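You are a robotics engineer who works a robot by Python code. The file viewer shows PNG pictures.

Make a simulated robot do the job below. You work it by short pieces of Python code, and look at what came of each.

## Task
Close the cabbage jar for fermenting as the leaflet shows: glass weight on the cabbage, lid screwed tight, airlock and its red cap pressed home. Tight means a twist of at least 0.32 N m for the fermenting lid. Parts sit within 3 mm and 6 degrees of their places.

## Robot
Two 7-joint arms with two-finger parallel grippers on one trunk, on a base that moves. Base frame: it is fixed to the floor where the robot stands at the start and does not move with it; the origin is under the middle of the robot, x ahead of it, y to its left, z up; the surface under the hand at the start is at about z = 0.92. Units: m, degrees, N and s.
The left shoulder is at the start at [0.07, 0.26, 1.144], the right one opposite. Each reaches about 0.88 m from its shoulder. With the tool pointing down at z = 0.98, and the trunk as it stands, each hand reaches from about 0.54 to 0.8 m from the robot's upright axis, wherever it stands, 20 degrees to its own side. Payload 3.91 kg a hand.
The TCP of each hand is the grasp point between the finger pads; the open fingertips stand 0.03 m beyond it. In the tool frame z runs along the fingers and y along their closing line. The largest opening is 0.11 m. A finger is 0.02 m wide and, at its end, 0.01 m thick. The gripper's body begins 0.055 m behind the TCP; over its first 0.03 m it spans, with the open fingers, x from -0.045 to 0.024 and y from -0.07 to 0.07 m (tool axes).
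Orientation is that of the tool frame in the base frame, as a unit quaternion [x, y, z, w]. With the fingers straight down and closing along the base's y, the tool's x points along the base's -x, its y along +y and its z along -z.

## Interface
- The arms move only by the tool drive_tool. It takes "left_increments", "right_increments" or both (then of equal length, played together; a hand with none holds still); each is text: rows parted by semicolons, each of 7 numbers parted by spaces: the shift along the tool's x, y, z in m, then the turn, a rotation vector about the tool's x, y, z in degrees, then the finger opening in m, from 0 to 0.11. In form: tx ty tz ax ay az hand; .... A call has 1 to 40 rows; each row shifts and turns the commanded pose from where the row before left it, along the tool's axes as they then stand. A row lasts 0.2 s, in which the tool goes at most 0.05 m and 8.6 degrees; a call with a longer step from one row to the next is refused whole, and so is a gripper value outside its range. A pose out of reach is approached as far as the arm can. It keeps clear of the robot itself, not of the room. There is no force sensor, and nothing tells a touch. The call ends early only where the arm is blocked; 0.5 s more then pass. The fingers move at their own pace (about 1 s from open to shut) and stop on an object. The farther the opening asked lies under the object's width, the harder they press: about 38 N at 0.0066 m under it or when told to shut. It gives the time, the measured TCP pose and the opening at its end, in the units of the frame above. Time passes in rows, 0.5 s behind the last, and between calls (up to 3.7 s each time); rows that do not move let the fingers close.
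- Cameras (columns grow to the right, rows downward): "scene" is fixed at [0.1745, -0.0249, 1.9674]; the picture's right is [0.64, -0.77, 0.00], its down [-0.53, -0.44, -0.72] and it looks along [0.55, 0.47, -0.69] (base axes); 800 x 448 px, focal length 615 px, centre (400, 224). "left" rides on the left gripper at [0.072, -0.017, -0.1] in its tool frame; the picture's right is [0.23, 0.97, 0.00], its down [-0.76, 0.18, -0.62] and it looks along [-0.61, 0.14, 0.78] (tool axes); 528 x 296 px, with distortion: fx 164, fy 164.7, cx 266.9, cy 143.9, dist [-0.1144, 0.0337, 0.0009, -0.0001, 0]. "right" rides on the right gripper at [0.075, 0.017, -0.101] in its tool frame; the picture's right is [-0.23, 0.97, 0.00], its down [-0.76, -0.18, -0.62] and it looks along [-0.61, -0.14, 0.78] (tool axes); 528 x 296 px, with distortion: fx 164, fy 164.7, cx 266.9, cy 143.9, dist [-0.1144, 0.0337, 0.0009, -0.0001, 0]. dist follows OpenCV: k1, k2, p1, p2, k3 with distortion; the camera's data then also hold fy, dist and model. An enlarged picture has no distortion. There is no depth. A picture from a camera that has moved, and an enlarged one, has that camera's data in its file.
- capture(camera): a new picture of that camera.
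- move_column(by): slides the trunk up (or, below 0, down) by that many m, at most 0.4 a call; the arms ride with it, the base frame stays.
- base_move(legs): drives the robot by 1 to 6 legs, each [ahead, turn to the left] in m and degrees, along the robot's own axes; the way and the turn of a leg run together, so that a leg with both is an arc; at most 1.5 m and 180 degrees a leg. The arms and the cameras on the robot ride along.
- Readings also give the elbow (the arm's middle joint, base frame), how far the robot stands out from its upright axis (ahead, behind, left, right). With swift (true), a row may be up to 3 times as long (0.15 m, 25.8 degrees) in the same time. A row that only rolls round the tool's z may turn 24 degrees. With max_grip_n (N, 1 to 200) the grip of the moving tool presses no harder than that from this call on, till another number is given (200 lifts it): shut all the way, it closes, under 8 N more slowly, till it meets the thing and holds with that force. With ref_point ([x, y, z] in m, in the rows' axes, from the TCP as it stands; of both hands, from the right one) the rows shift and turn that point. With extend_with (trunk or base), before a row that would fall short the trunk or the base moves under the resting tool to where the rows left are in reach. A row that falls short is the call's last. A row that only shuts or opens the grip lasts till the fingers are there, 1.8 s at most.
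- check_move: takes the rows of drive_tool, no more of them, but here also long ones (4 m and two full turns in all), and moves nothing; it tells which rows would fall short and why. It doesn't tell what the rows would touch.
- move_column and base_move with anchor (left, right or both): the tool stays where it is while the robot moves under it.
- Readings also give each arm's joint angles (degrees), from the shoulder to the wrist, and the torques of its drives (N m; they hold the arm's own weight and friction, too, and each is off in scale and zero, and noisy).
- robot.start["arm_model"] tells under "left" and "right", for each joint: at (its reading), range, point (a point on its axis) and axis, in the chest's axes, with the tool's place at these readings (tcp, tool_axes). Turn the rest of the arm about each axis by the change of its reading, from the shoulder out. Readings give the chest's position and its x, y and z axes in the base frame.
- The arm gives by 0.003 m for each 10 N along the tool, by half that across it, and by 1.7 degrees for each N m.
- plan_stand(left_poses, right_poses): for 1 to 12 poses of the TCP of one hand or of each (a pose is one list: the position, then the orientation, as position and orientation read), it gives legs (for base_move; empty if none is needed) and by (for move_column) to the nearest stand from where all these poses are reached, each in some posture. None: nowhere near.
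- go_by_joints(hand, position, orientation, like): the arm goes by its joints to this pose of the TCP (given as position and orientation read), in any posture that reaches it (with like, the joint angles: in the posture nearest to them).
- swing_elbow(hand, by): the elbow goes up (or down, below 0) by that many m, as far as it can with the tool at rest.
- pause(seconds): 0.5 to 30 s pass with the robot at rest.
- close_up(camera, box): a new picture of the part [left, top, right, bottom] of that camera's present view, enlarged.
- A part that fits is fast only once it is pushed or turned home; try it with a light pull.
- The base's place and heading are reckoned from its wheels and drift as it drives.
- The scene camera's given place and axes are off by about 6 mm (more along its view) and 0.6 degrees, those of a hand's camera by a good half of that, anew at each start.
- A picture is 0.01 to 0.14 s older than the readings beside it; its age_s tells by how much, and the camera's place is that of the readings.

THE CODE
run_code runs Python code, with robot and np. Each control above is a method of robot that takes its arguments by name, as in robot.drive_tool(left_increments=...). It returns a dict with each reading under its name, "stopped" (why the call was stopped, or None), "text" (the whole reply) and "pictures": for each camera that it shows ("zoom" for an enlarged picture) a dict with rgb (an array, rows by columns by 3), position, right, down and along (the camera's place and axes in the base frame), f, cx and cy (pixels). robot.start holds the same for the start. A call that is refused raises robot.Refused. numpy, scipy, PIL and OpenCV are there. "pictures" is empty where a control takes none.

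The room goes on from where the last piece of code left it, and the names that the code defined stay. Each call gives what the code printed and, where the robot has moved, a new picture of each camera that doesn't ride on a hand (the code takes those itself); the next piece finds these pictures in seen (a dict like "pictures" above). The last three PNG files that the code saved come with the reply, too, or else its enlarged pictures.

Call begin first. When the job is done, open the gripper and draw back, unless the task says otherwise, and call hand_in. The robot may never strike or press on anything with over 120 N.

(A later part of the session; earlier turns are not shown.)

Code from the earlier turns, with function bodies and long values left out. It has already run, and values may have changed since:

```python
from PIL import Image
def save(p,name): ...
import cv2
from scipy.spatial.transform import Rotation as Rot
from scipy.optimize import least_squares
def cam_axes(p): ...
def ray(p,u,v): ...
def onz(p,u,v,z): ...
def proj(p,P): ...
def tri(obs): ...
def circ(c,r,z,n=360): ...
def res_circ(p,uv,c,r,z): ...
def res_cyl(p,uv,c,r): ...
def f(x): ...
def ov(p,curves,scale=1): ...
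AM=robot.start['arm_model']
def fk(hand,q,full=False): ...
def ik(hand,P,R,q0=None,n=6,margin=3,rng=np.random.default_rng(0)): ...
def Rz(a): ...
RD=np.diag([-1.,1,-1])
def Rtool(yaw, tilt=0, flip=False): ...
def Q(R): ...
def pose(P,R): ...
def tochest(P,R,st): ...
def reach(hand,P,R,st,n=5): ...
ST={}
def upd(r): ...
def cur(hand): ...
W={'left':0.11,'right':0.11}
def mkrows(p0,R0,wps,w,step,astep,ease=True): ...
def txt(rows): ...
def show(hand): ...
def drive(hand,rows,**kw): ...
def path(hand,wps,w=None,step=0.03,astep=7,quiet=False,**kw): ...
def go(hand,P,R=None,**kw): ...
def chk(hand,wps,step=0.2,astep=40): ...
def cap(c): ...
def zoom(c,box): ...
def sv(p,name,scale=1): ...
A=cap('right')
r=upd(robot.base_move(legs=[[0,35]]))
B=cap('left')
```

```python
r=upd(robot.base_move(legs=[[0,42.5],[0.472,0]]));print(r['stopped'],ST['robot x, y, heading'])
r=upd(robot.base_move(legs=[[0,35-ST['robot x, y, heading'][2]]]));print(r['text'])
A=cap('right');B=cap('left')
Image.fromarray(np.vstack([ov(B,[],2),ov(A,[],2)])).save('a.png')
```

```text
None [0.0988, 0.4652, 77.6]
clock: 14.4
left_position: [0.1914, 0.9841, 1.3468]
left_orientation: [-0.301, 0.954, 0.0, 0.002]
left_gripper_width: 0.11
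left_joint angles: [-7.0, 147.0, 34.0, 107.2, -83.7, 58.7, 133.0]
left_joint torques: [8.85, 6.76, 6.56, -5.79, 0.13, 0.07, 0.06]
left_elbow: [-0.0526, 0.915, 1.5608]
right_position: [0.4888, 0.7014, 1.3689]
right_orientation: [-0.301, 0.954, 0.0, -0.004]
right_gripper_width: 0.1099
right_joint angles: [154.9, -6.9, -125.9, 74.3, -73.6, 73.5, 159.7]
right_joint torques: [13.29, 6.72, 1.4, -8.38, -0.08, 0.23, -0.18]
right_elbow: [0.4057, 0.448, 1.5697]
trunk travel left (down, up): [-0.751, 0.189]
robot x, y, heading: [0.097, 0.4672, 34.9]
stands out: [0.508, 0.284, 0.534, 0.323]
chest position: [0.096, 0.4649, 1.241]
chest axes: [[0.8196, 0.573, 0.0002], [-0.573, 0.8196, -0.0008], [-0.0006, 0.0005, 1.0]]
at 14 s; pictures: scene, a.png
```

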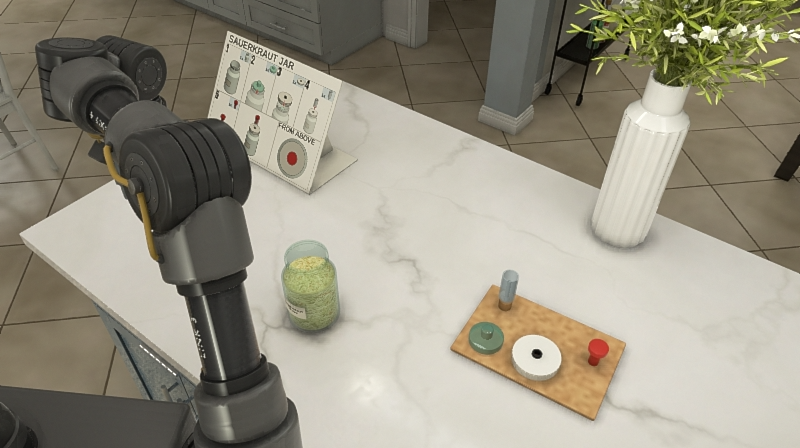

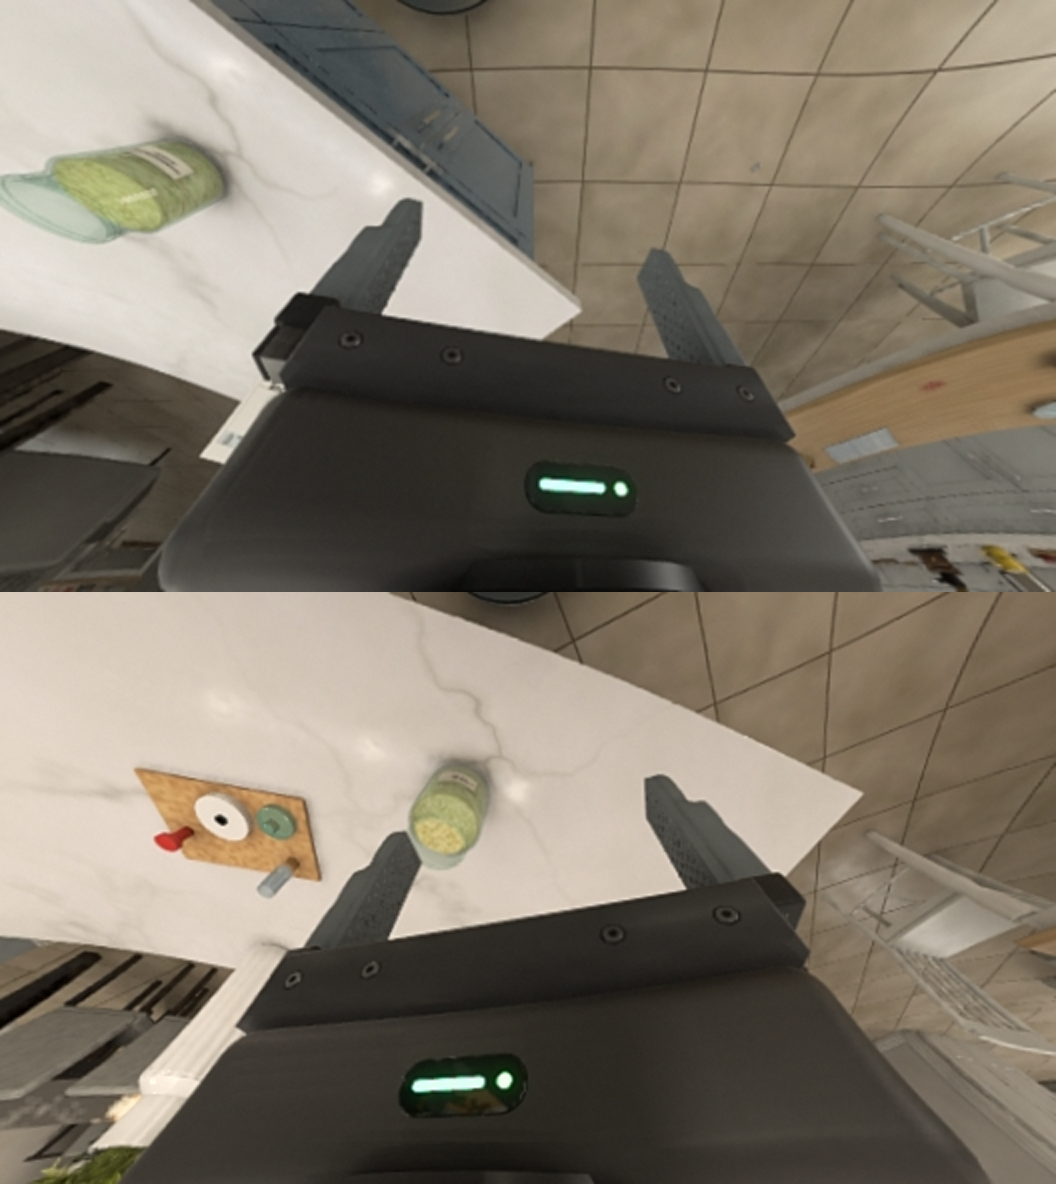

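```python
wp=[(np.array([0.68,0.40,1.30]),Rtool(110)),(np.array([0.84,0.25,1.16]),Rtool(0,0,True))]
chk('right',wp)
```

```text
right hand would fall short: row 3, 4 (row 3: joint 3, 5 at its end (1 is at the shoulder); short by 0.052 m and 14.0 degrees; another posture of the arm reaches the last pose; with extend_with the robot looks for a place from which the rows are in reach)
at 14 s; pictures: scene
```

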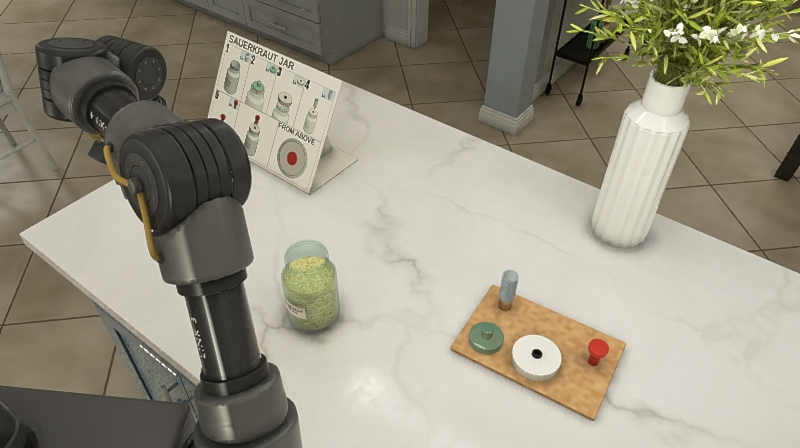

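```python
def chest():
    return np.array(ST['chest position']),np.array(ST['chest axes']).T
def ikw(hand,P,R,dz=0,**kw):
    c,Rc=chest();c=c+[0,0,dz];return ik(hand,Rc.T@(np.array(P)-c),Rc.T@R,**kw)
def fkw(hand,q,dz=0):
    c,Rc=chest();c=c+[0,0,dz];p,r,pts,ax=fk(hand,q,True);return Rc@p+c,Rc@r,pts@Rc.T+c
def marg(hand,q):
    rg=np.array(AM[hand]['range']);return np.minimum(q-rg[:,0],rg[:,1]-q)
print(fkw('right',ST['right_joint angles'])[0],ST['right_position'])
for P in ([.86,.25,1.16],[.875,.215,.97],[.688,.644,1.12],[.688,.644,1.26]):
    print(P)
    ss=ikw('right',P,Rtool(0,0,True),n=30)
    ss.sort(key=lambda q:q[2])
    for q in ss: print('   ',np.round(q),'elbow',np.round(fkw('right',q)[2][3],2),'m',round(marg('right',q)[:6].min()))
```

```text
[0.4882 0.7015 1.3693] [0.4888, 0.7014, 1.3689]
[0.86, 0.25, 1.16]
    [-35. 144.  -7.  76. -43.  53. -30.] elbow [0.59 0.22 1.47] m 3
    [-35. 142.  -3.  75. -49.  52. -33.] elbow [0.6  0.21 1.47] m 5
    [-36. 140.   4.  72. -58.  49. -39.] elbow [0.6  0.21 1.46] m 7
    [-37. 138.   8.  71. -63.  47. -42.] elbow [0.61 0.2  1.45] m 9
    [-38. 137.  12.  69. -68.  45. -45.] elbow [0.61 0.2  1.44] m 10
    [122.  18. 105.  64.  81.  38.  44.] elbow [0.63 0.35 1.42] m 3
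    [122.  18. 105.  64.  81.  38.  44.] elbow [0.63 0.35 1.42] m 3
    [130.  18. 119.  72.  61.  48.  32.] elbow [0.61 0.33 1.45] m 23
[0.875, 0.215, 0.97]
    [ 114.   58. -144.   65.  -65.   25.  -49.] elbow [0.65 0.15 1.31] m 3
    [ 105.   61. -123.   60.  -76.   16.  -56.] elbow [0.65 0.14 1.28] m 8
    [ 103.   62. -118.   59.  -79.   14.  -58.] elbow [0.65 0.14 1.27] m 5
    [ 103.   62. -118.   59.  -79.   14.  -58.] elbow [0.65 0.14 1.27] m 5
    [ 102.   62. -116.   59.  -80.   13.  -58.] elbow [0.65 0.14 1.27] m 4
    [-58. 144. -25.  76.   6.  40.  -4.] elbow [0.66 0.25 1.38] m 3
    [-58. 144. -25.  76.   6.  40.  -4.] elbow [0.66 0.25 1.38] m 3
    [-58. 144. -24.  76.   4.  40.  -5.] elbow [0.65 0.25 1.38] m 3
    [-57. 143. -24.  76.   4.  40.  -5.] elbow [0.65 0.25 1.38] m 4
    [-57. 143. -22.  76.   1.  40.  -7.] elbow [0.65 0.25 1.38] m 4
    [-56. 140. -17.  75.  -8.  40. -12.] elbow [0.65 0.23 1.38] m 7
    [-61. 124.  25.  68. -57.  29. -43.] elbow [0.65 0.16 1.32] m 5
    [-61. 124.  25.  68. -57.  29. -43.] elbow [0.65 0.16 1.32] m 5
    [ 95.  22. 102.  58.  81.  11.  44.] elbow [0.68 0.34 1.27] m 3
    [ 96.  22. 102.  58.  80.  12.  44.] elbow [0.68 0.34 1.27] m 4
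    [104.  24. 117.  65.  65.  25.  33.] elbow [0.67 0.33 1.31] m 19
    [104.  24. 117.  65.  65.  25.  33.] elbow [0.67 0.33 1.31] m 19
    [117.  30. 141.  74.  28.  38.  10.] elbow [0.66 0.29 1.36] m 6
    [118.  31. 144.  74.  25.  38.   8.] elbow [0.66 0.28 1.37] m 3
    [118.  31. 144.  74.  24.  38.   7.] elbow [0.66 0.28 1.37] m 3
[0.688, 0.644, 1.12]
    [ 131.   10. -143.   88.  -47.   41.   20.] elbow [0.58 0.42 1.47] m 4
    [ 123.   16. -125.   84.  -69.   34.   10.] elbow [0.61 0.41 1.43] m 15
    [ 122.   16. -122.   84.  -71.   32.    9.] elbow [0.61 0.41 1.42] m 13
    [ 121.   17. -122.   83.  -72.   32.    9.] elbow [0.62 0.41 1.42] m 12
    [ 118.   18. -114.   81.  -80.   28.    5.] elbow [0.63 0.41 1.4 ] m 4
    [ 117.   18. -112.   81.  -81.   27.    5.] elbow [0.63 0.41 1.4 ] m 3
[0.688, 0.644, 1.26]
    [ 135.    8. -131.   67.  -81.   53.   -8.] elbow [0.55 0.43 1.49] m 3
    [ 135.    8. -131.   67.  -81.   53.   -8.] elbow [0.55 0.43 1.49] m 3
    [138. -17. 144.  69.  78.  54.  91.] elbow [0.46 0.52 1.5 ] m 3
    [138. -17. 144.  69.  78.  54.  91.] elbow [0.46 0.52 1.5 ] m 3
    [138. -17. 144.  69.  78.  54.  91.] elbow [0.46 0.52 1.5 ] m 3
    [138. -17. 144.  69.  78.  54.  91.] elbow [0.46 0.52 1.5 ] m 3
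    [138. -17. 144.  69.  78.  54.  91.] elbow [0.46 0.52 1.5 ] m 3
    [138. -17. 144.  69.  78.  54.  91.] elbow [0.46 0.52 1.5 ] m 3
at 14 s; pictures: none, as the robot has not moved
```

```python
from scipy.optimize import minimize
def best(hand,P,zdir,q0,dz=0,R=None):
    c,Rc=chest();c=c+[0,0,dz];P=Rc.T@(np.array(P)-c);zd=Rc.T@np.array(zdir,float)
    rg=np.array(AM[hand]['range']);n=7 if R is not None else 6
    if R is not None: Rl=Rc.T@R
    def f(x):
        q=np.r_[x,0] if n==6 else x
        p,r=fk(hand,q);m=np.minimum(q-rg[:,0],rg[:,1]-q)[:n]
        e=np.r_[(p-P)*1000,(r[:,2]-zd)*300] if R is None else np.r_[(p-P)*1000,Rot.from_matrix(Rl.T@r).as_rotvec()*300]
        return np.r_[e,np.exp(-m/20)*0.7]
    s=least_squares(f,np.array(q0[:n],float),max_nfev=25)
    q=np.r_[s.x,0] if n==6 else s.x
    return q,marg(hand,q)[:n].min(),np.linalg.norm(s.fun[:6])
pts=[[.85,.317,.99],[.875,.215,.97],[.86,.25,1.12],[.953,.336,1.0],[.953,.336,1.08],[.949,.126,.98],[.78,.48,1.2],[.688,.644,1.09],[.688,.644,1.17],[.688,.644,1.28]]
for nm,q0 in [('up',[120,20,-125,80,-70,30]),('down',[50,20,20,60,-10,-90])]:
  for dz in (0,0.09,0.17):
    print(nm,dz)
    for P in pts:
        q,m,e=best('right',P,[0,0,-1],q0,dz);print('   ',P,np.round(q[:6]),'m %.0f e %.1f'%(m,e),np.round(fkw('right',q,dz)[2][3],2))
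```

```text
up 0
    [0.85, 0.317, 0.99] [ 112.   54. -130.   75.  -72.   18.] m 12 e 0.0 [0.66 0.18 1.31]
    [0.875, 0.215, 0.97] [ 108.   61. -130.   62.  -73.   19.] m 11 e 0.0 [0.65 0.15 1.29]
    [0.86, 0.25, 1.12] [ 131.   53. -143.   66.  -84.   29.] m -0 e 0.0 [0.63 0.17 1.38]
    [0.953, 0.336, 1.0] [  98.   30. -160.   25.  -58.   61.] m -13 e 0.1 [0.68 0.34 1.26]
    [0.953, 0.336, 1.08] [ 108.   28. -170.   28.  -57.   69.] m -23 e 0.2 [0.67 0.34 1.31]
    [0.949, 0.126, 0.98] [  91.   46. -168.   14.  -44.   72.] m -21 e 0.1 [0.68 0.23 1.22]
    [0.78, 0.48, 1.2] [ 136.   30. -139.   80.  -76.   42.] m 8 e 0.0 [0.61 0.3  1.47]
    [0.688, 0.644, 1.09] [ 121.   16. -127.   86.  -64.   31.] m 20 e 0.0 [0.62 0.41 1.42]
    [0.688, 0.644, 1.17] [ 130.   13. -130.   82.  -66.   42.] m 17 e 0.0 [0.58 0.41 1.47]
    [0.688, 0.644, 1.28] [ 139.    4. -141.   68.  -72.   62.] m 6 e 0.0 [0.52 0.44 1.51]
up 0.09
    [0.85, 0.317, 0.99] [  97.   54. -123.   71.  -65.   12.] m 19 e 0.0 [0.67 0.19 1.34]
    [0.875, 0.215, 0.97] [  91.   60. -121.   57.  -65.   16.] m 19 e 0.0 [0.66 0.16 1.32]
    [0.86, 0.25, 1.12] [ 120.   59. -135.   70.  -77.   20.] m 7 e 0.0 [0.64 0.15 1.42]
    [0.953, 0.336, 1.0] [  87.   30. -156.   20.  -47.   59.] m -9 e 0.1 [0.68 0.34 1.29]
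    [0.953, 0.336, 1.08] [  97.   30. -159.   24.  -57.   60.] m -12 e 0.1 [0.68 0.34 1.34]
    [0.949, 0.126, 0.98] [  75.   46. -163.    7.  -20.   72.] m -16 e 0.1 [0.66 0.22 1.23]
    [0.78, 0.48, 1.2] [ 126.   36. -133.   87.  -72.   30.] m 12 e 0.0 [0.64 0.28 1.5 ]
    [0.688, 0.644, 1.09] [ 110.   17. -125.   86.  -63.   21.] m 21 e 0.0 [0.64 0.42 1.44]
    [0.688, 0.644, 1.17] [ 120.   16. -127.   86.  -64.   30.] m 20 e 0.0 [0.62 0.41 1.5 ]
    [0.688, 0.644, 1.28] [ 132.   12. -132.   80.  -67.   45.] m 15 e 0.0 [0.57 0.41 1.57]
up 0.17
    [0.85, 0.317, 0.99] [  83.   52. -116.   62.  -59.   10.] m 25 e 0.0 [0.67 0.21 1.37]
    [0.875, 0.215, 0.97] [  77.   55. -115.   46.  -57.   18.] m 27 e 0.0 [0.66 0.19 1.34]
    [0.86, 0.25, 1.12] [ 106.   60. -127.   69.  -71.   15.] m 13 e 0.0 [0.65 0.15 1.45]
    [0.953, 0.336, 1.0] [  74.   29. -165.   10.  -16.   65.] m -18 e 0.2 [0.66 0.33 1.29]
    [0.953, 0.336, 1.08] [  87.   30. -156.   20.  -47.   59.] m -9 e 0.1 [0.68 0.34 1.37]
    [0.949, 0.126, 0.98] [  67.   47. -163.   10.   -0.   63.] m -16 e 16.1 [0.65 0.2  1.28]
    [0.78, 0.48, 1.2] [ 116.   39. -129.   88.  -69.   21.] m 15 e 0.0 [0.66 0.28 1.53]
    [0.688, 0.644, 1.09] [ 100.   17. -123.   82.  -61.   13.] m 23 e 0.0 [0.65 0.43 1.46]
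    [0.688, 0.644, 1.17] [ 110.   17. -125.   86.  -63.   21.] m 21 e 0.0 [0.64 0.42 1.52]
    [0.688, 0.644, 1.28] [ 123.   15. -128.   85.  -65.   34.] m 19 e 0.0 [0.61 0.41 1.6 ]
down 0
    [0.85, 0.317, 0.99] [  41.   23.   24.   85.    0. -131.] m -16 e 0.0 [0.6 0.3 1. ]
    [0.875, 0.215, 0.97] [  40.   30.   31.   76.    0. -124.] m -9 e 0.0 [0.6  0.25 1.01]
    [0.86, 0.25, 1.12] [  54.   34.   22.   82.    0. -142.] m -27 e 0.1 [0.65 0.27 1.08]
    [0.953, 0.336, 1.0] [  60.   28.   14.   48.    2. -112.] m 3 e 0.0 [0.66 0.32 1.1 ]
    [0.953, 0.336, 1.08] [  68.   29.   11.   49.    0. -119.] m -4 e 0.0 [0.67 0.32 1.14]
    [0.949, 0.126, 0.98] [ 63.  49.  27.  24. -38. -99.] m 16 e 0.0 [0.66 0.18 1.16]
    [0.78, 0.48, 1.2] [  66.   12.    5.   89.    0. -156.] m -41 e 0.3 [0.64 0.42 1.12]
    [0.688, 0.644, 1.09] [  53.   -6.   -5.   92.    1. -146.] m -31 e 0.1 [0.54 0.51 1.04]
    [0.688, 0.644, 1.17] [  63.   -7.   -4.   89.    0. -153.] m -38 e 0.2 [0.56 0.53 1.1 ]
    [0.688, 0.644, 1.28] [  78.   -7.   -2.   79.    0. -158.] m -43 e 0.4 [0.58 0.55 1.2 ]
down 0.09
    [0.85, 0.317, 0.99] [  34.   20.   26.   80.    1. -119.] m -4 e 0.0 [0.56 0.3  1.06]
    [0.875, 0.215, 0.97] [  34.   27.   33.   69.    2. -112.] m 3 e 0.0 [0.58 0.25 1.07]
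    [0.86, 0.25, 1.12] [  44.   30.   27.   83.    0. -134.] m -19 e 0.0 [0.62 0.27 1.12]
    [0.953, 0.336, 1.0] [ 60.  31.  20.  29. -39. -95.] m 20 e 0.0 [0.66 0.29 1.2 ]
    [0.953, 0.336, 1.08] [  59.   27.   15.   48.    1. -111.] m 4 e 0.0 [0.65 0.32 1.19]
    [0.949, 0.126, 0.98] [ 56.  45.  25.  22.  -7. -89.] m 20 e 0.0 [0.65 0.2  1.21]
    [0.78, 0.48, 1.2] [  54.   11.    8.   94.    0. -149.] m -34 e 0.2 [0.61 0.41 1.14]
    [0.688, 0.644, 1.09] [  44.   -5.   -6.   92.    2. -136.] m -21 e 0.0 [0.51 0.48 1.08]
    [0.688, 0.644, 1.17] [  52.   -6.   -5.   92.    1. -145.] m -30 e 0.1 [0.54 0.51 1.12]
    [0.688, 0.644, 1.28] [  66.   -7.   -3.   88.    0. -154.] m -39 e 0.2 [0.57 0.53 1.21]
down 0.17
    [0.85, 0.317, 0.99] [  31.   18.   27.   72.    2. -107.] m 8 e 0.0 [0.55 0.3  1.12]
    [0.875, 0.215, 0.97] [ 35.  31.  43.  49. -52. -96.] m 19 e 0.0 [0.59 0.23 1.17]
    [0.86, 0.25, 1.12] [  37.   26.   30.   80.    0. -124.] m -9 e 0.0 [0.59 0.27 1.16]
    [0.953, 0.336, 1.0] [ 59.  27.  16.  20.  -0. -82.] m 18 e 0.0 [0.65 0.32 1.26]
    [0.953, 0.336, 1.08] [ 60.  31.  20.  29. -39. -95.] m 20 e 0.0 [0.66 0.29 1.28]
    [0.949, 0.126, 0.98] [ 55.  44.  26.  10.  -0. -74.] m 8 e 16.3 [0.65 0.2  1.28]
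    [0.78, 0.48, 1.2] [  45.   10.    9.   95.    0. -141.] m -26 e 0.1 [0.58 0.4  1.17]
    [0.688, 0.644, 1.09] [  37.   -3.   -8.   88.    4. -125.] m -10 e 0.0 [0.49 0.46 1.13]
    [0.688, 0.644, 1.17] [  44.   -5.   -6.   92.    2. -136.] m -21 e 0.0 [0.51 0.48 1.16]
    [0.688, 0.644, 1.28] [  56.   -6.   -5.   92.    1. -148.] m -33 e 0.1 [0.55 0.51 1.22]
at 14 s; pictures: none, as the robot has not moved
```

```python
r=upd(robot.move_column(by=0.13));print(r['stopped'],ST['chest position'],ST['right_position'])
wp=[(np.array([0.66,0.48,1.32]),Rtool(110)),(np.array([0.84,0.27,1.11]),Rtool(0,0,True))]
r=chk('right',wp)
if 'short' not in r['text']:
    path('right',wp,step=0.04,astep=8)
    A=cap('right');sv(A,'a.png',2)
```

```text
None [0.0968, 0.4652, 1.3712] [0.4903, 0.7022, 1.499]
every row is in reach
right p [0.8399 0.2702 1.1092] z [-0.004 -0.002 -1.   ] y [-0.008 -1.     0.002] w 0.1099 
   q [113.7, 60.7, -131.8, 78.4, -71.9, 15.3, -38.8] tq [15.44, -6.78, 6.31, -4.65, -0.01, 0.01, -0.07] elbow [0.6471, 0.143, 1.437]
   err mm [-0.1  0.2 -0.8] deg 0.53
at 21 s; pictures: scene, a.png
```

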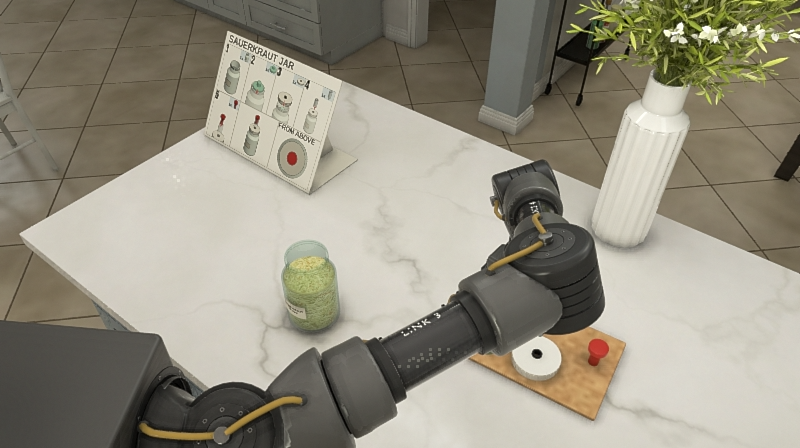

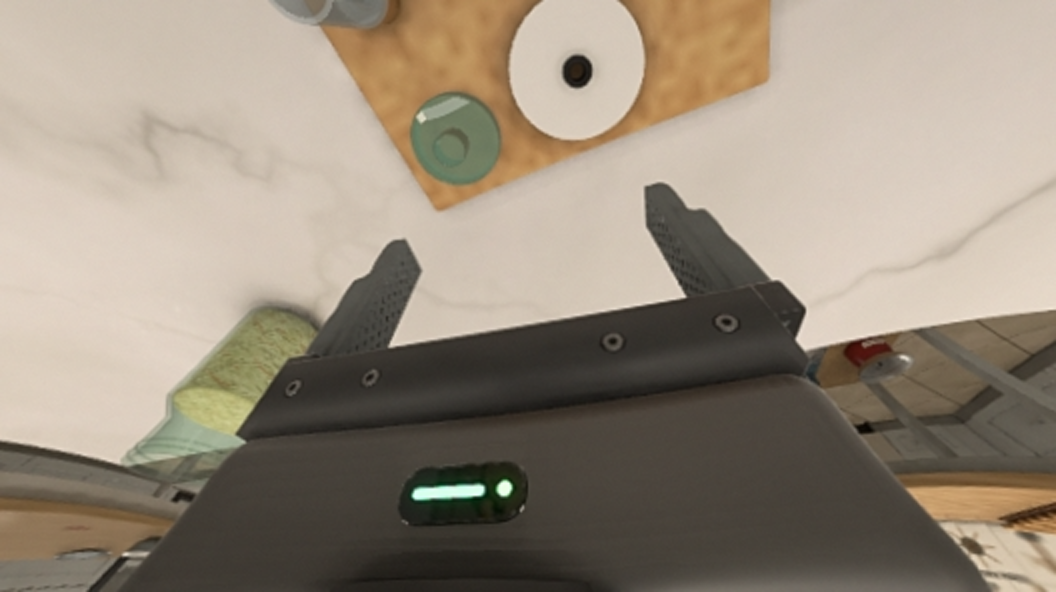

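```python
def zoom_at(c,P,half=44,ref=None):
    if ref is None: ref=cap(c)
    u,v=proj(ref,P)[0];Wd,H=(800,448) if c=='scene' else (528,296)
    hv=half*H/Wd
    u=np.clip(u,half,Wd-half);v=np.clip(v,hv,H-hv)
    z=zoom(c,[u-half,v-hv,u+half,v+hv]);z['full']=ref;return z
def blob(p,P,thr=70):
    g=cv2.cvtColor(np.asarray(p['rgb']).astype(np.uint8),cv2.COLOR_RGB2GRAY)
    m=(cv2.GaussianBlur(g,(3,3),0)<thr).astype(np.uint8)
    cs,_=cv2.findContours(m,cv2.RETR_EXTERNAL,cv2.CHAIN_APPROX_NONE)
    uv=proj(p,P)[0];bestc=None
    for c in cs:
        if cv2.contourArea(c)<200:continue
        h=cv2.convexHull(c);M=cv2.moments(h);x=np.array([M['m10'],M['m01']])/M['m00']
        if bestc is None or np.linalg.norm(x-uv)<bestc[0]:bestc=(np.linalg.norm(x-uv),x,M['m00'])
    return bestc
def tile(ims,n=3):
    ims=list(ims);H=max(i.shape[0] for i in ims);Wd=max(i.shape[1] for i in ims)
    ims=[np.pad(i,((0,H-i.shape[0]),(0,Wd-i.shape[1]),(0,0))) for i in ims]
    while len(ims)%n:ims.append(np.zeros_like(ims[0]))
    return Image.fromarray(np.vstack([np.hstack(ims[i:i+n]) for i in range(0,len(ims),n)]).astype(np.uint8))
G=onz(A,577/2,71/2,.96);print(G)
CAL=[]
def view(P,R):
    go('right',P,R,step=0.04,astep=8,quiet=True);upd(robot.pause(seconds=0.5))
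    z=zoom_at('right',G);CAL.append(z);print(cur('right')[0],ST['right_joint angles'])
view([0.86,0.24,1.10],Rtool(180))
view([0.87,0.215,1.05],Rtool(180))
view([0.87,0.215,1.05],Rtool(120))
view([0.85,0.25,1.10],Rtool(80))
view([0.87,0.215,1.05],Rtool(140))
view([0.86,0.215,1.06],Rtool(240))
view([0.85,0.20,1.10],Rtool(290))
view([0.87,0.215,1.05],Rtool(335))
ims=[]
for z in CAL:
    b=blob(z,G,110);print(b,z['f']);im=ov(z,[]);cv2.drawMarker(im,tuple(int(round(v)) for v in b[1]),(255,0,0));ims.append(im)
tile(ims).save('a.png')
```

```text
[0.8915 0.229  0.96  ]
[0.858  0.2401 1.0991] [112.1, 61.2, -133.2, 71.7, -70.3, 17.1, -45.7]
[0.87   0.2133 1.0521] [100.2, 62.3, -125.2, 63.2, -68.1, 15.7, -52.7]
[0.8705 0.214  1.0488] [93.1, 62.2, -112.1, 58.6, -74.5, 11.3, 2.4]
[0.8498 0.251  1.1021] [105.8, 63.1, -119.8, 72.4, -77.2, 11.4, 53.7]
[0.8705 0.2136 1.0487] [100.2, 61.6, -126.2, 62.9, -67.5, 15.9, -11.7]
[0.8593 0.2157 1.0607] [104.5, 63.3, -129.0, 67.7, -67.9, 16.0, -109.9]
[0.8501 0.2002 1.0987] [115.2, 65.0, -136.5, 71.6, -70.9, 17.1, -159.8]
[0.8571 0.2083 1.0792] [115.3, 61.6, -145.3, 71.5, -62.1, 20.8, -172.9]
(np.float64(6.985924112929483), array([267.0785, 152.1525]), 6177.5) 870.6
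(np.float64(20.490970046809586), array([284.7023, 138.3271]), 8588.5) 921.3
(np.float64(56.64769047436483), array([277.6457,  98.5559]), 7742.5) 930.3
(np.float64(57.020660279055484), array([260.7267,  97.1596]), 5871.5) 905.4
(np.float64(44.42152457656789), array([285.3559, 111.667 ]), 8342.5) 941.3
(np.float64(28.263226990983515), array([238.9814, 172.9858]), 8204.5) 898.6
(np.float64(48.67882418010585), array([206.0245, 151.8011]), 5895.5) 881.8
(np.float64(53.054965242307986), array([207.6254, 143.7808]), 6138.0) 895.2
at 42 s; pictures: scene, a.png
```

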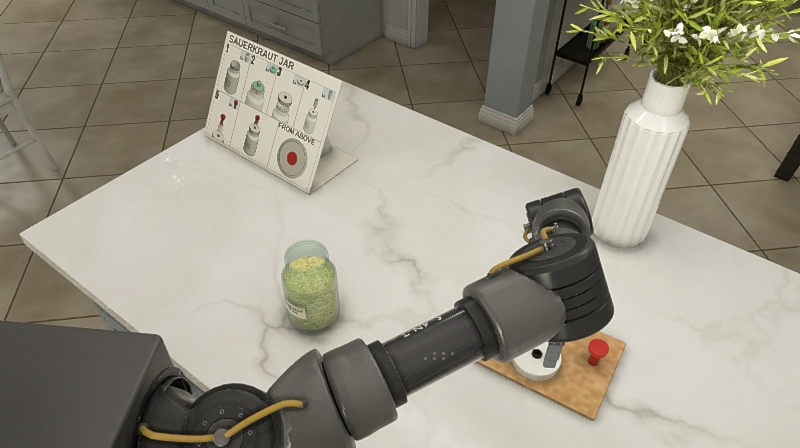

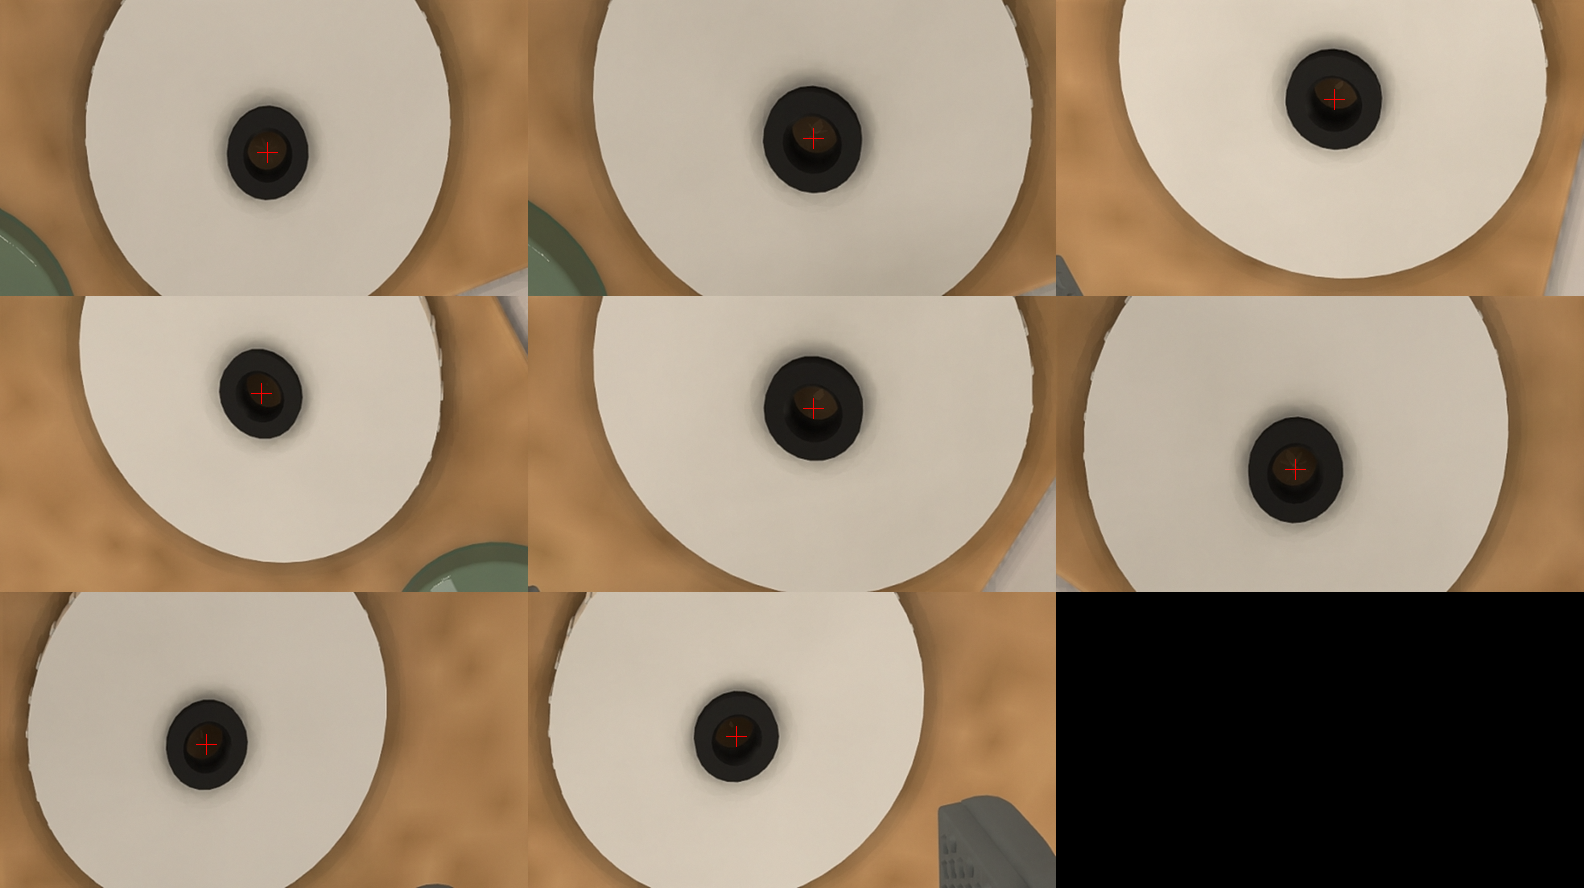

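```python
view([0.86,0.22,1.08],Rtool(250))
view([0.89,0.225,1.02],Rtool(180))
view([0.85,0.225,1.04],Rtool(0,25,True))
view([0.80,0.225,1.04],Rtool(0,10,True))
view([0.84,0.16,1.08],Rtool(0,15,True))
view([0.82,0.30,1.09],Rtool(0,10,True))
OB=[(z,*blob(z,G,110)[1]) for z in CAL]
def corr(p,x):
    A=cam_axes(p);q=dict(p);A2=Rot.from_rotvec(x[3:6]).as_matrix()@A
    q['position']=np.array(p['position'])+x[:3]@A;q['right'],q['down'],q['along']=A2;return q
def rr(p,u,v,X):
    o,d=ray(p,u,v);e=(X-o)-d*((X-o)@d);return e
def f(x):
    return np.r_[np.concatenate([rr(corr(z,x),u,v,x[6:9]) for z,u,v in OB])/0.0006,x[:3]/0.003,x[3:6]/np.radians(.35)]
print(tri(OB))
s=least_squares(f,np.r_[np.zeros(6),G]);print(s.x[:3]*1000,np.degrees(s.x[3:6]),s.x[6:]);print((s.fun[:-6]*.6).reshape(-1,3))
print('sd',np.sqrt(np.diag(np.linalg.inv(s.jac.T@s.jac)))*1000)
```

```text
[0.8604 0.2197 1.0794] [106.2, 63.4, -127.5, 68.2, -71.0, 14.9, -120.5]
[0.89   0.2244 1.0209] [88.3, 56.8, -113.8, 48.9, -69.8, 15.8, -59.8]
[0.851  0.2248 1.0396] [88.7, 78.1, -107.4, 94.9, -55.3, -21.2, -41.6]
[0.799  0.226  1.0397] [90.4, 77.7, -105.5, 95.5, -68.3, -9.2, -38.3]
[0.8402 0.1585 1.0809] [93.9, 82.8, -101.9, 86.9, -70.8, -8.7, -51.6]
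[0.82   0.3013 1.0917] [99.1, 67.6, -106.9, 93.5, -76.0, -5.7, -29.4]
(array([0.8883, 0.2256, 0.944 ]), [np.float64(0.002052729478941574), np.float64(0.0022963161265222567), np.float64(0.004248901774932415), np.float64(0.007331826104393435), np.float64(0.002953160600655567), np.float64(0.0045258730730668145), np.float64(0.0066454641060332345), np.float64(0.00637558302075157), np.float64(0.005219463608448788), np.float64(0.0025168786823211143), np.float64(0.0031828180241798916), np.float64(0.003623574299781192), np.float64(0.003965678595972937), np.float64(0.003255678276102447)])
[4.6252 2.0788 0.493 ] [ 0.36   -0.0585  0.1126] [0.8861 0.2229 0.9512]
[[ 0.564  -0.8296 -0.1142]
 [-0.5034 -0.0494  0.1294]
 [-0.0385  0.6579  0.2622]
 [-0.0819 -0.0671 -0.0328]
 [-0.0981 -0.0277  0.0028]
 [ 0.3537  0.9123 -0.2401]
 [ 0.3836 -0.4125  0.1464]
 [-0.7528  0.0664 -0.1948]
 [ 0.1428 -0.7183  0.1649]
 [ 0.4081 -0.4673 -0.2349]
 [ 0.2534 -0.1598  0.0027]
 [ 0.118  -0.1361  0.0072]
 [-0.386   0.7078  0.2366]
 [-0.3628  0.5233 -0.1354]]
sd [1.0189 1.2051 1.3895 4.6451 4.3248 3.4767 0.2367 0.2164 1.2332]
at 54 s; pictures: scene, 088_zoom.png, 092_zoom.png, 096_zoom.png
```

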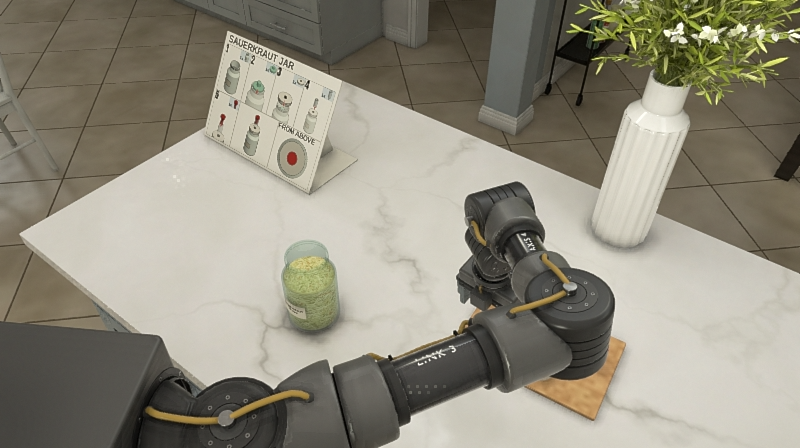

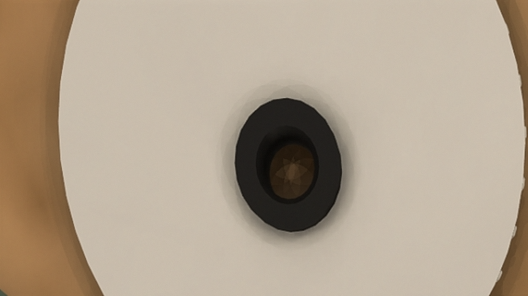

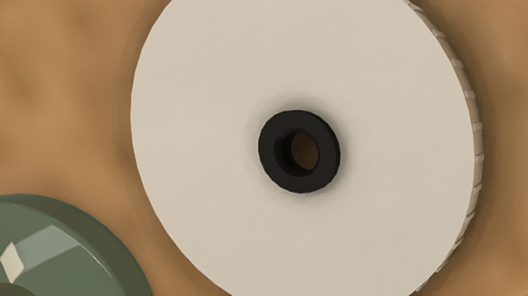

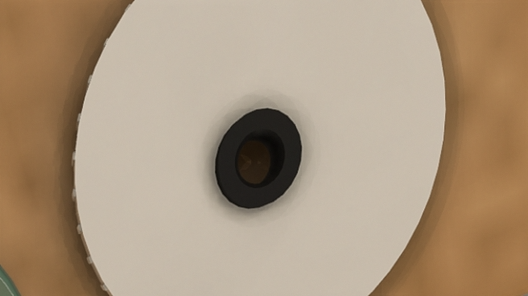

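```python
XC={'right':s.x[:6].copy(),'left':np.zeros(6),'scene':np.zeros(6)};G=s.x[6:].copy()
def C(p): return corr(p,XC[p['cam']])
def tool2w(hand,pts,st=None):
    st=st or ST;return np.array(st[hand+'_position'])+np.atleast_2d(pts)@Rot.from_quat(st[hand+'_orientation']).as_matrix().T
def w2tool(hand,pts,st=None):
    st=st or ST;return (np.atleast_2d(pts)-np.array(st[hand+'_position']))@Rot.from_quat(st[hand+'_orientation']).as_matrix()
def line(a,b,n=20): return np.linspace(a,b,n)
go('right',[0.86,0.32,1.07],Rtool(180),w=0.03);upd(robot.pause(seconds=1))
z=zoom_at('right',tool2w('right',[0,0,0.015])[0],70)
w=ST['right_gripper_width']/2
cs=[tool2w('right',line([sx*.01,sy*w,-.03],[sx*.01,sy*w,.03])) for sx in(1,-1) for sy in (1,-1)]
WV=[zoom_at('right',[.862,.325,.95],60)]
tile([ov(C(z),cs,2),ov(C(WV[0]),[],2)],1).save('a.png')
```

```text
right p [0.8589 0.3203 1.0678] z [-0.002 -0.004 -1.   ] y [ 0.002 -1.     0.004] w 0.0295 
   q [99.5, 54.2, -118.8, 68.7, -72.4, 12.6, -40.2] tq [17.18, -2.06, 6.02, -3.48, -0.09, 0.09, -0.12] elbow [0.6688, 0.1929, 1.3961]
   err mm [-1.1  0.3 -2.2] deg 0.28
at 57 s; pictures: scene, a.png
```

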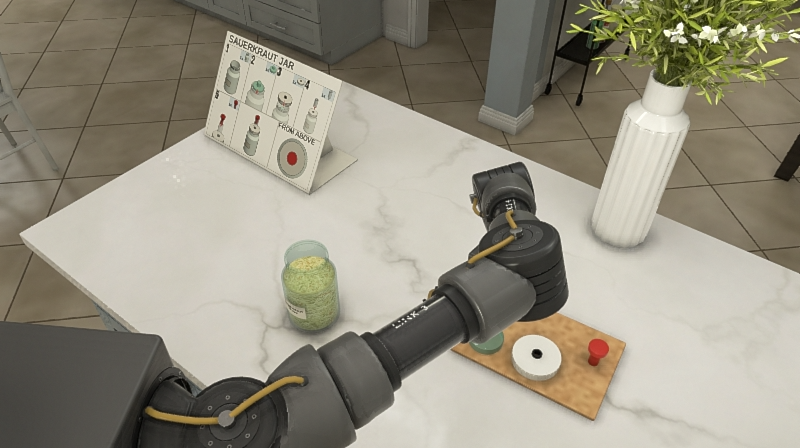

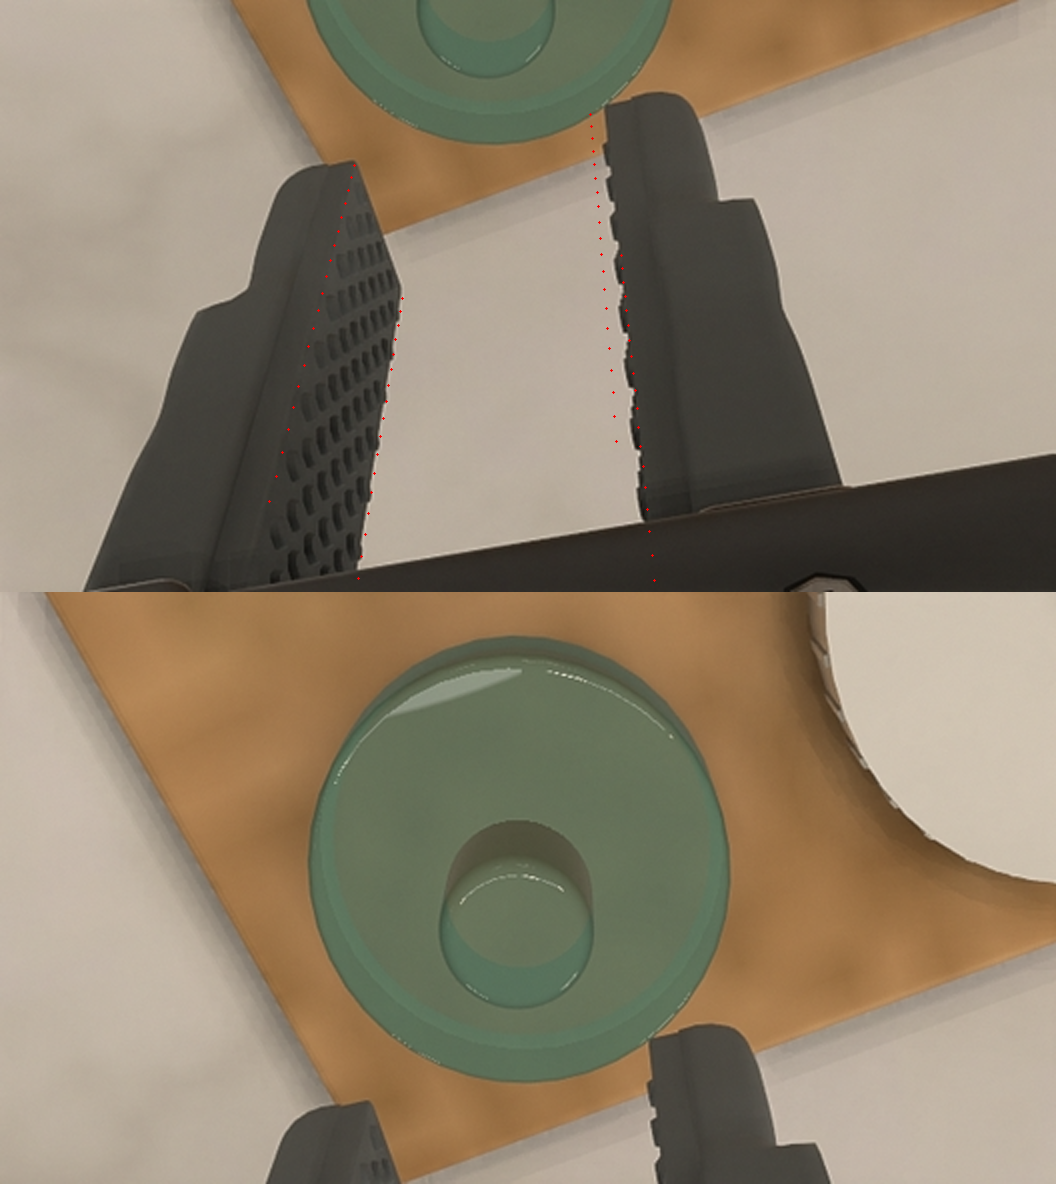

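```python
Wt=np.array([.862,.325,.95]);Ai=np.array([.963,.345,.98]);Cp=np.array([.96,.135,.96])
go('right',[0.84,0.33,1.07],Rtool(0,25,True),quiet=True)
go('right',[0.77,0.30,1.02],Rtool(0,55,True));upd(robot.pause(seconds=.5))
full1=cap('right')
WV.append(zoom_at('right',Wt,50));AV=[zoom_at('right',Ai,50)];CV=[zoom_at('right',Cp,50)];LV=[zoom_at('right',G,55)]
tile([ov(p,[],1.5) for p in (WV[1],AV[0],CV[0],LV[0])],2).save('a.png');sv(full1,'b.png',2)
```

```text
right p [0.7712 0.2989 1.0203] z [ 0.8184  0.     -0.5747] y [ 0. -1.  0.] w 0.0295 
   q [81.9, 75.0, -132.8, 121.7, 10.1, -71.7, -64.3] tq [9.61, 1.68, 5.38, -0.91, 1.07, -0.09, -0.22] elbow [0.606, 0.063, 1.3308]
   err mm [ 1.2 -1.1  0.3] deg 0.08
at 61 s; pictures: scene, a.png, b.png
```

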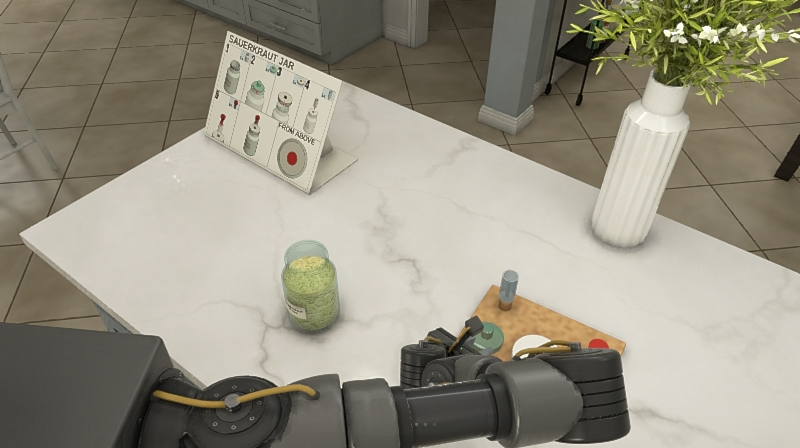

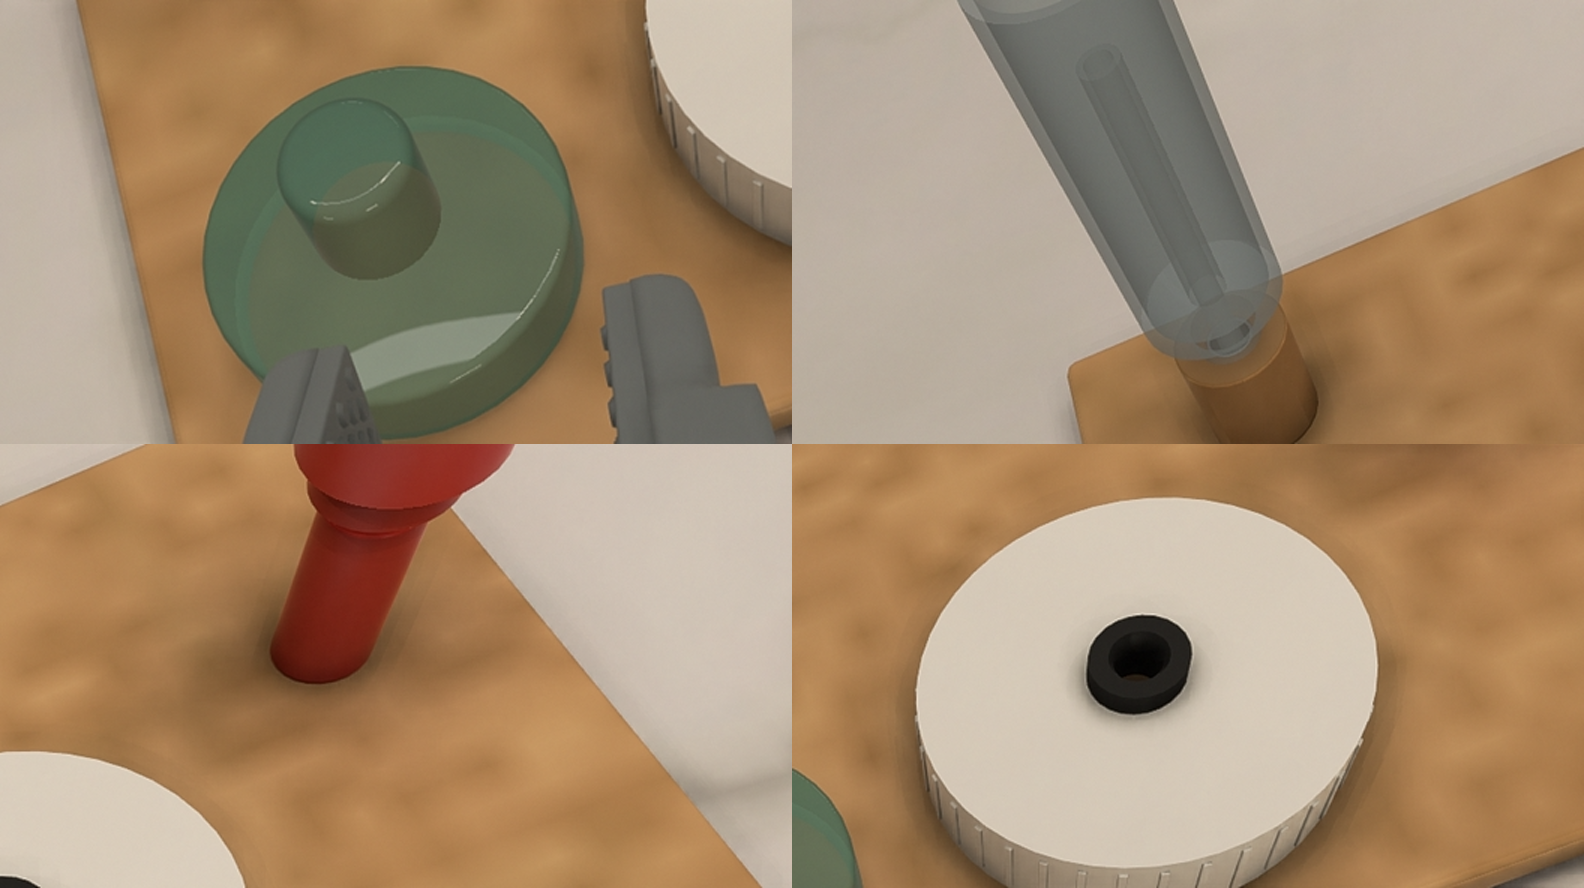

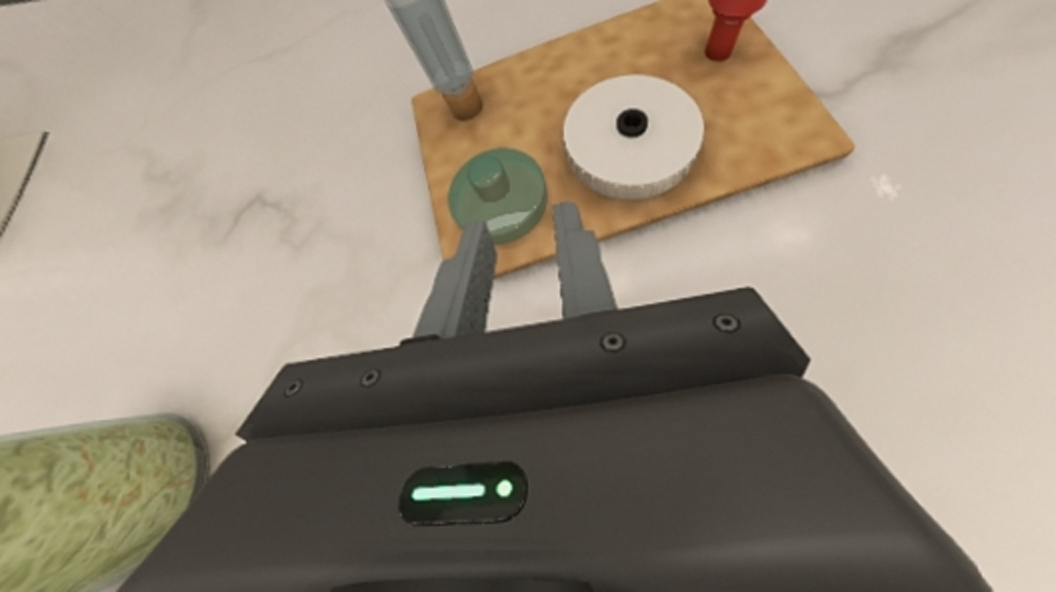

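```python
go('right',[0.83,0.26,1.015],Rtool(0,78,True));upd(robot.pause(seconds=.5))
full2=cap('right')
AV.append(zoom_at('right',Ai+[0,0,.012],90));CV.append(zoom_at('right',Cp+[0,0,.008],62));LV.append(zoom_at('right',G,70))
tile([ov(p,[],1.5) for p in (AV[1],CV[1],LV[1],full2)],2).save('a.png')
```

```text
right p [0.8307 0.26   1.0146] z [ 0.9775 -0.0013 -0.211 ] y [-0.0016 -1.     -0.0013] w 0.0295 
   q [49.6, 65.5, -120.3, 99.5, 83.0, -57.3, -116.6] tq [9.89, 10.17, 3.94, -1.43, 1.41, 0.55, -0.17] elbow [0.5997, 0.0944, 1.2429]
   err mm [ 0.7  0.  -0.4] deg 0.21
at 63 s; pictures: scene, a.png
```

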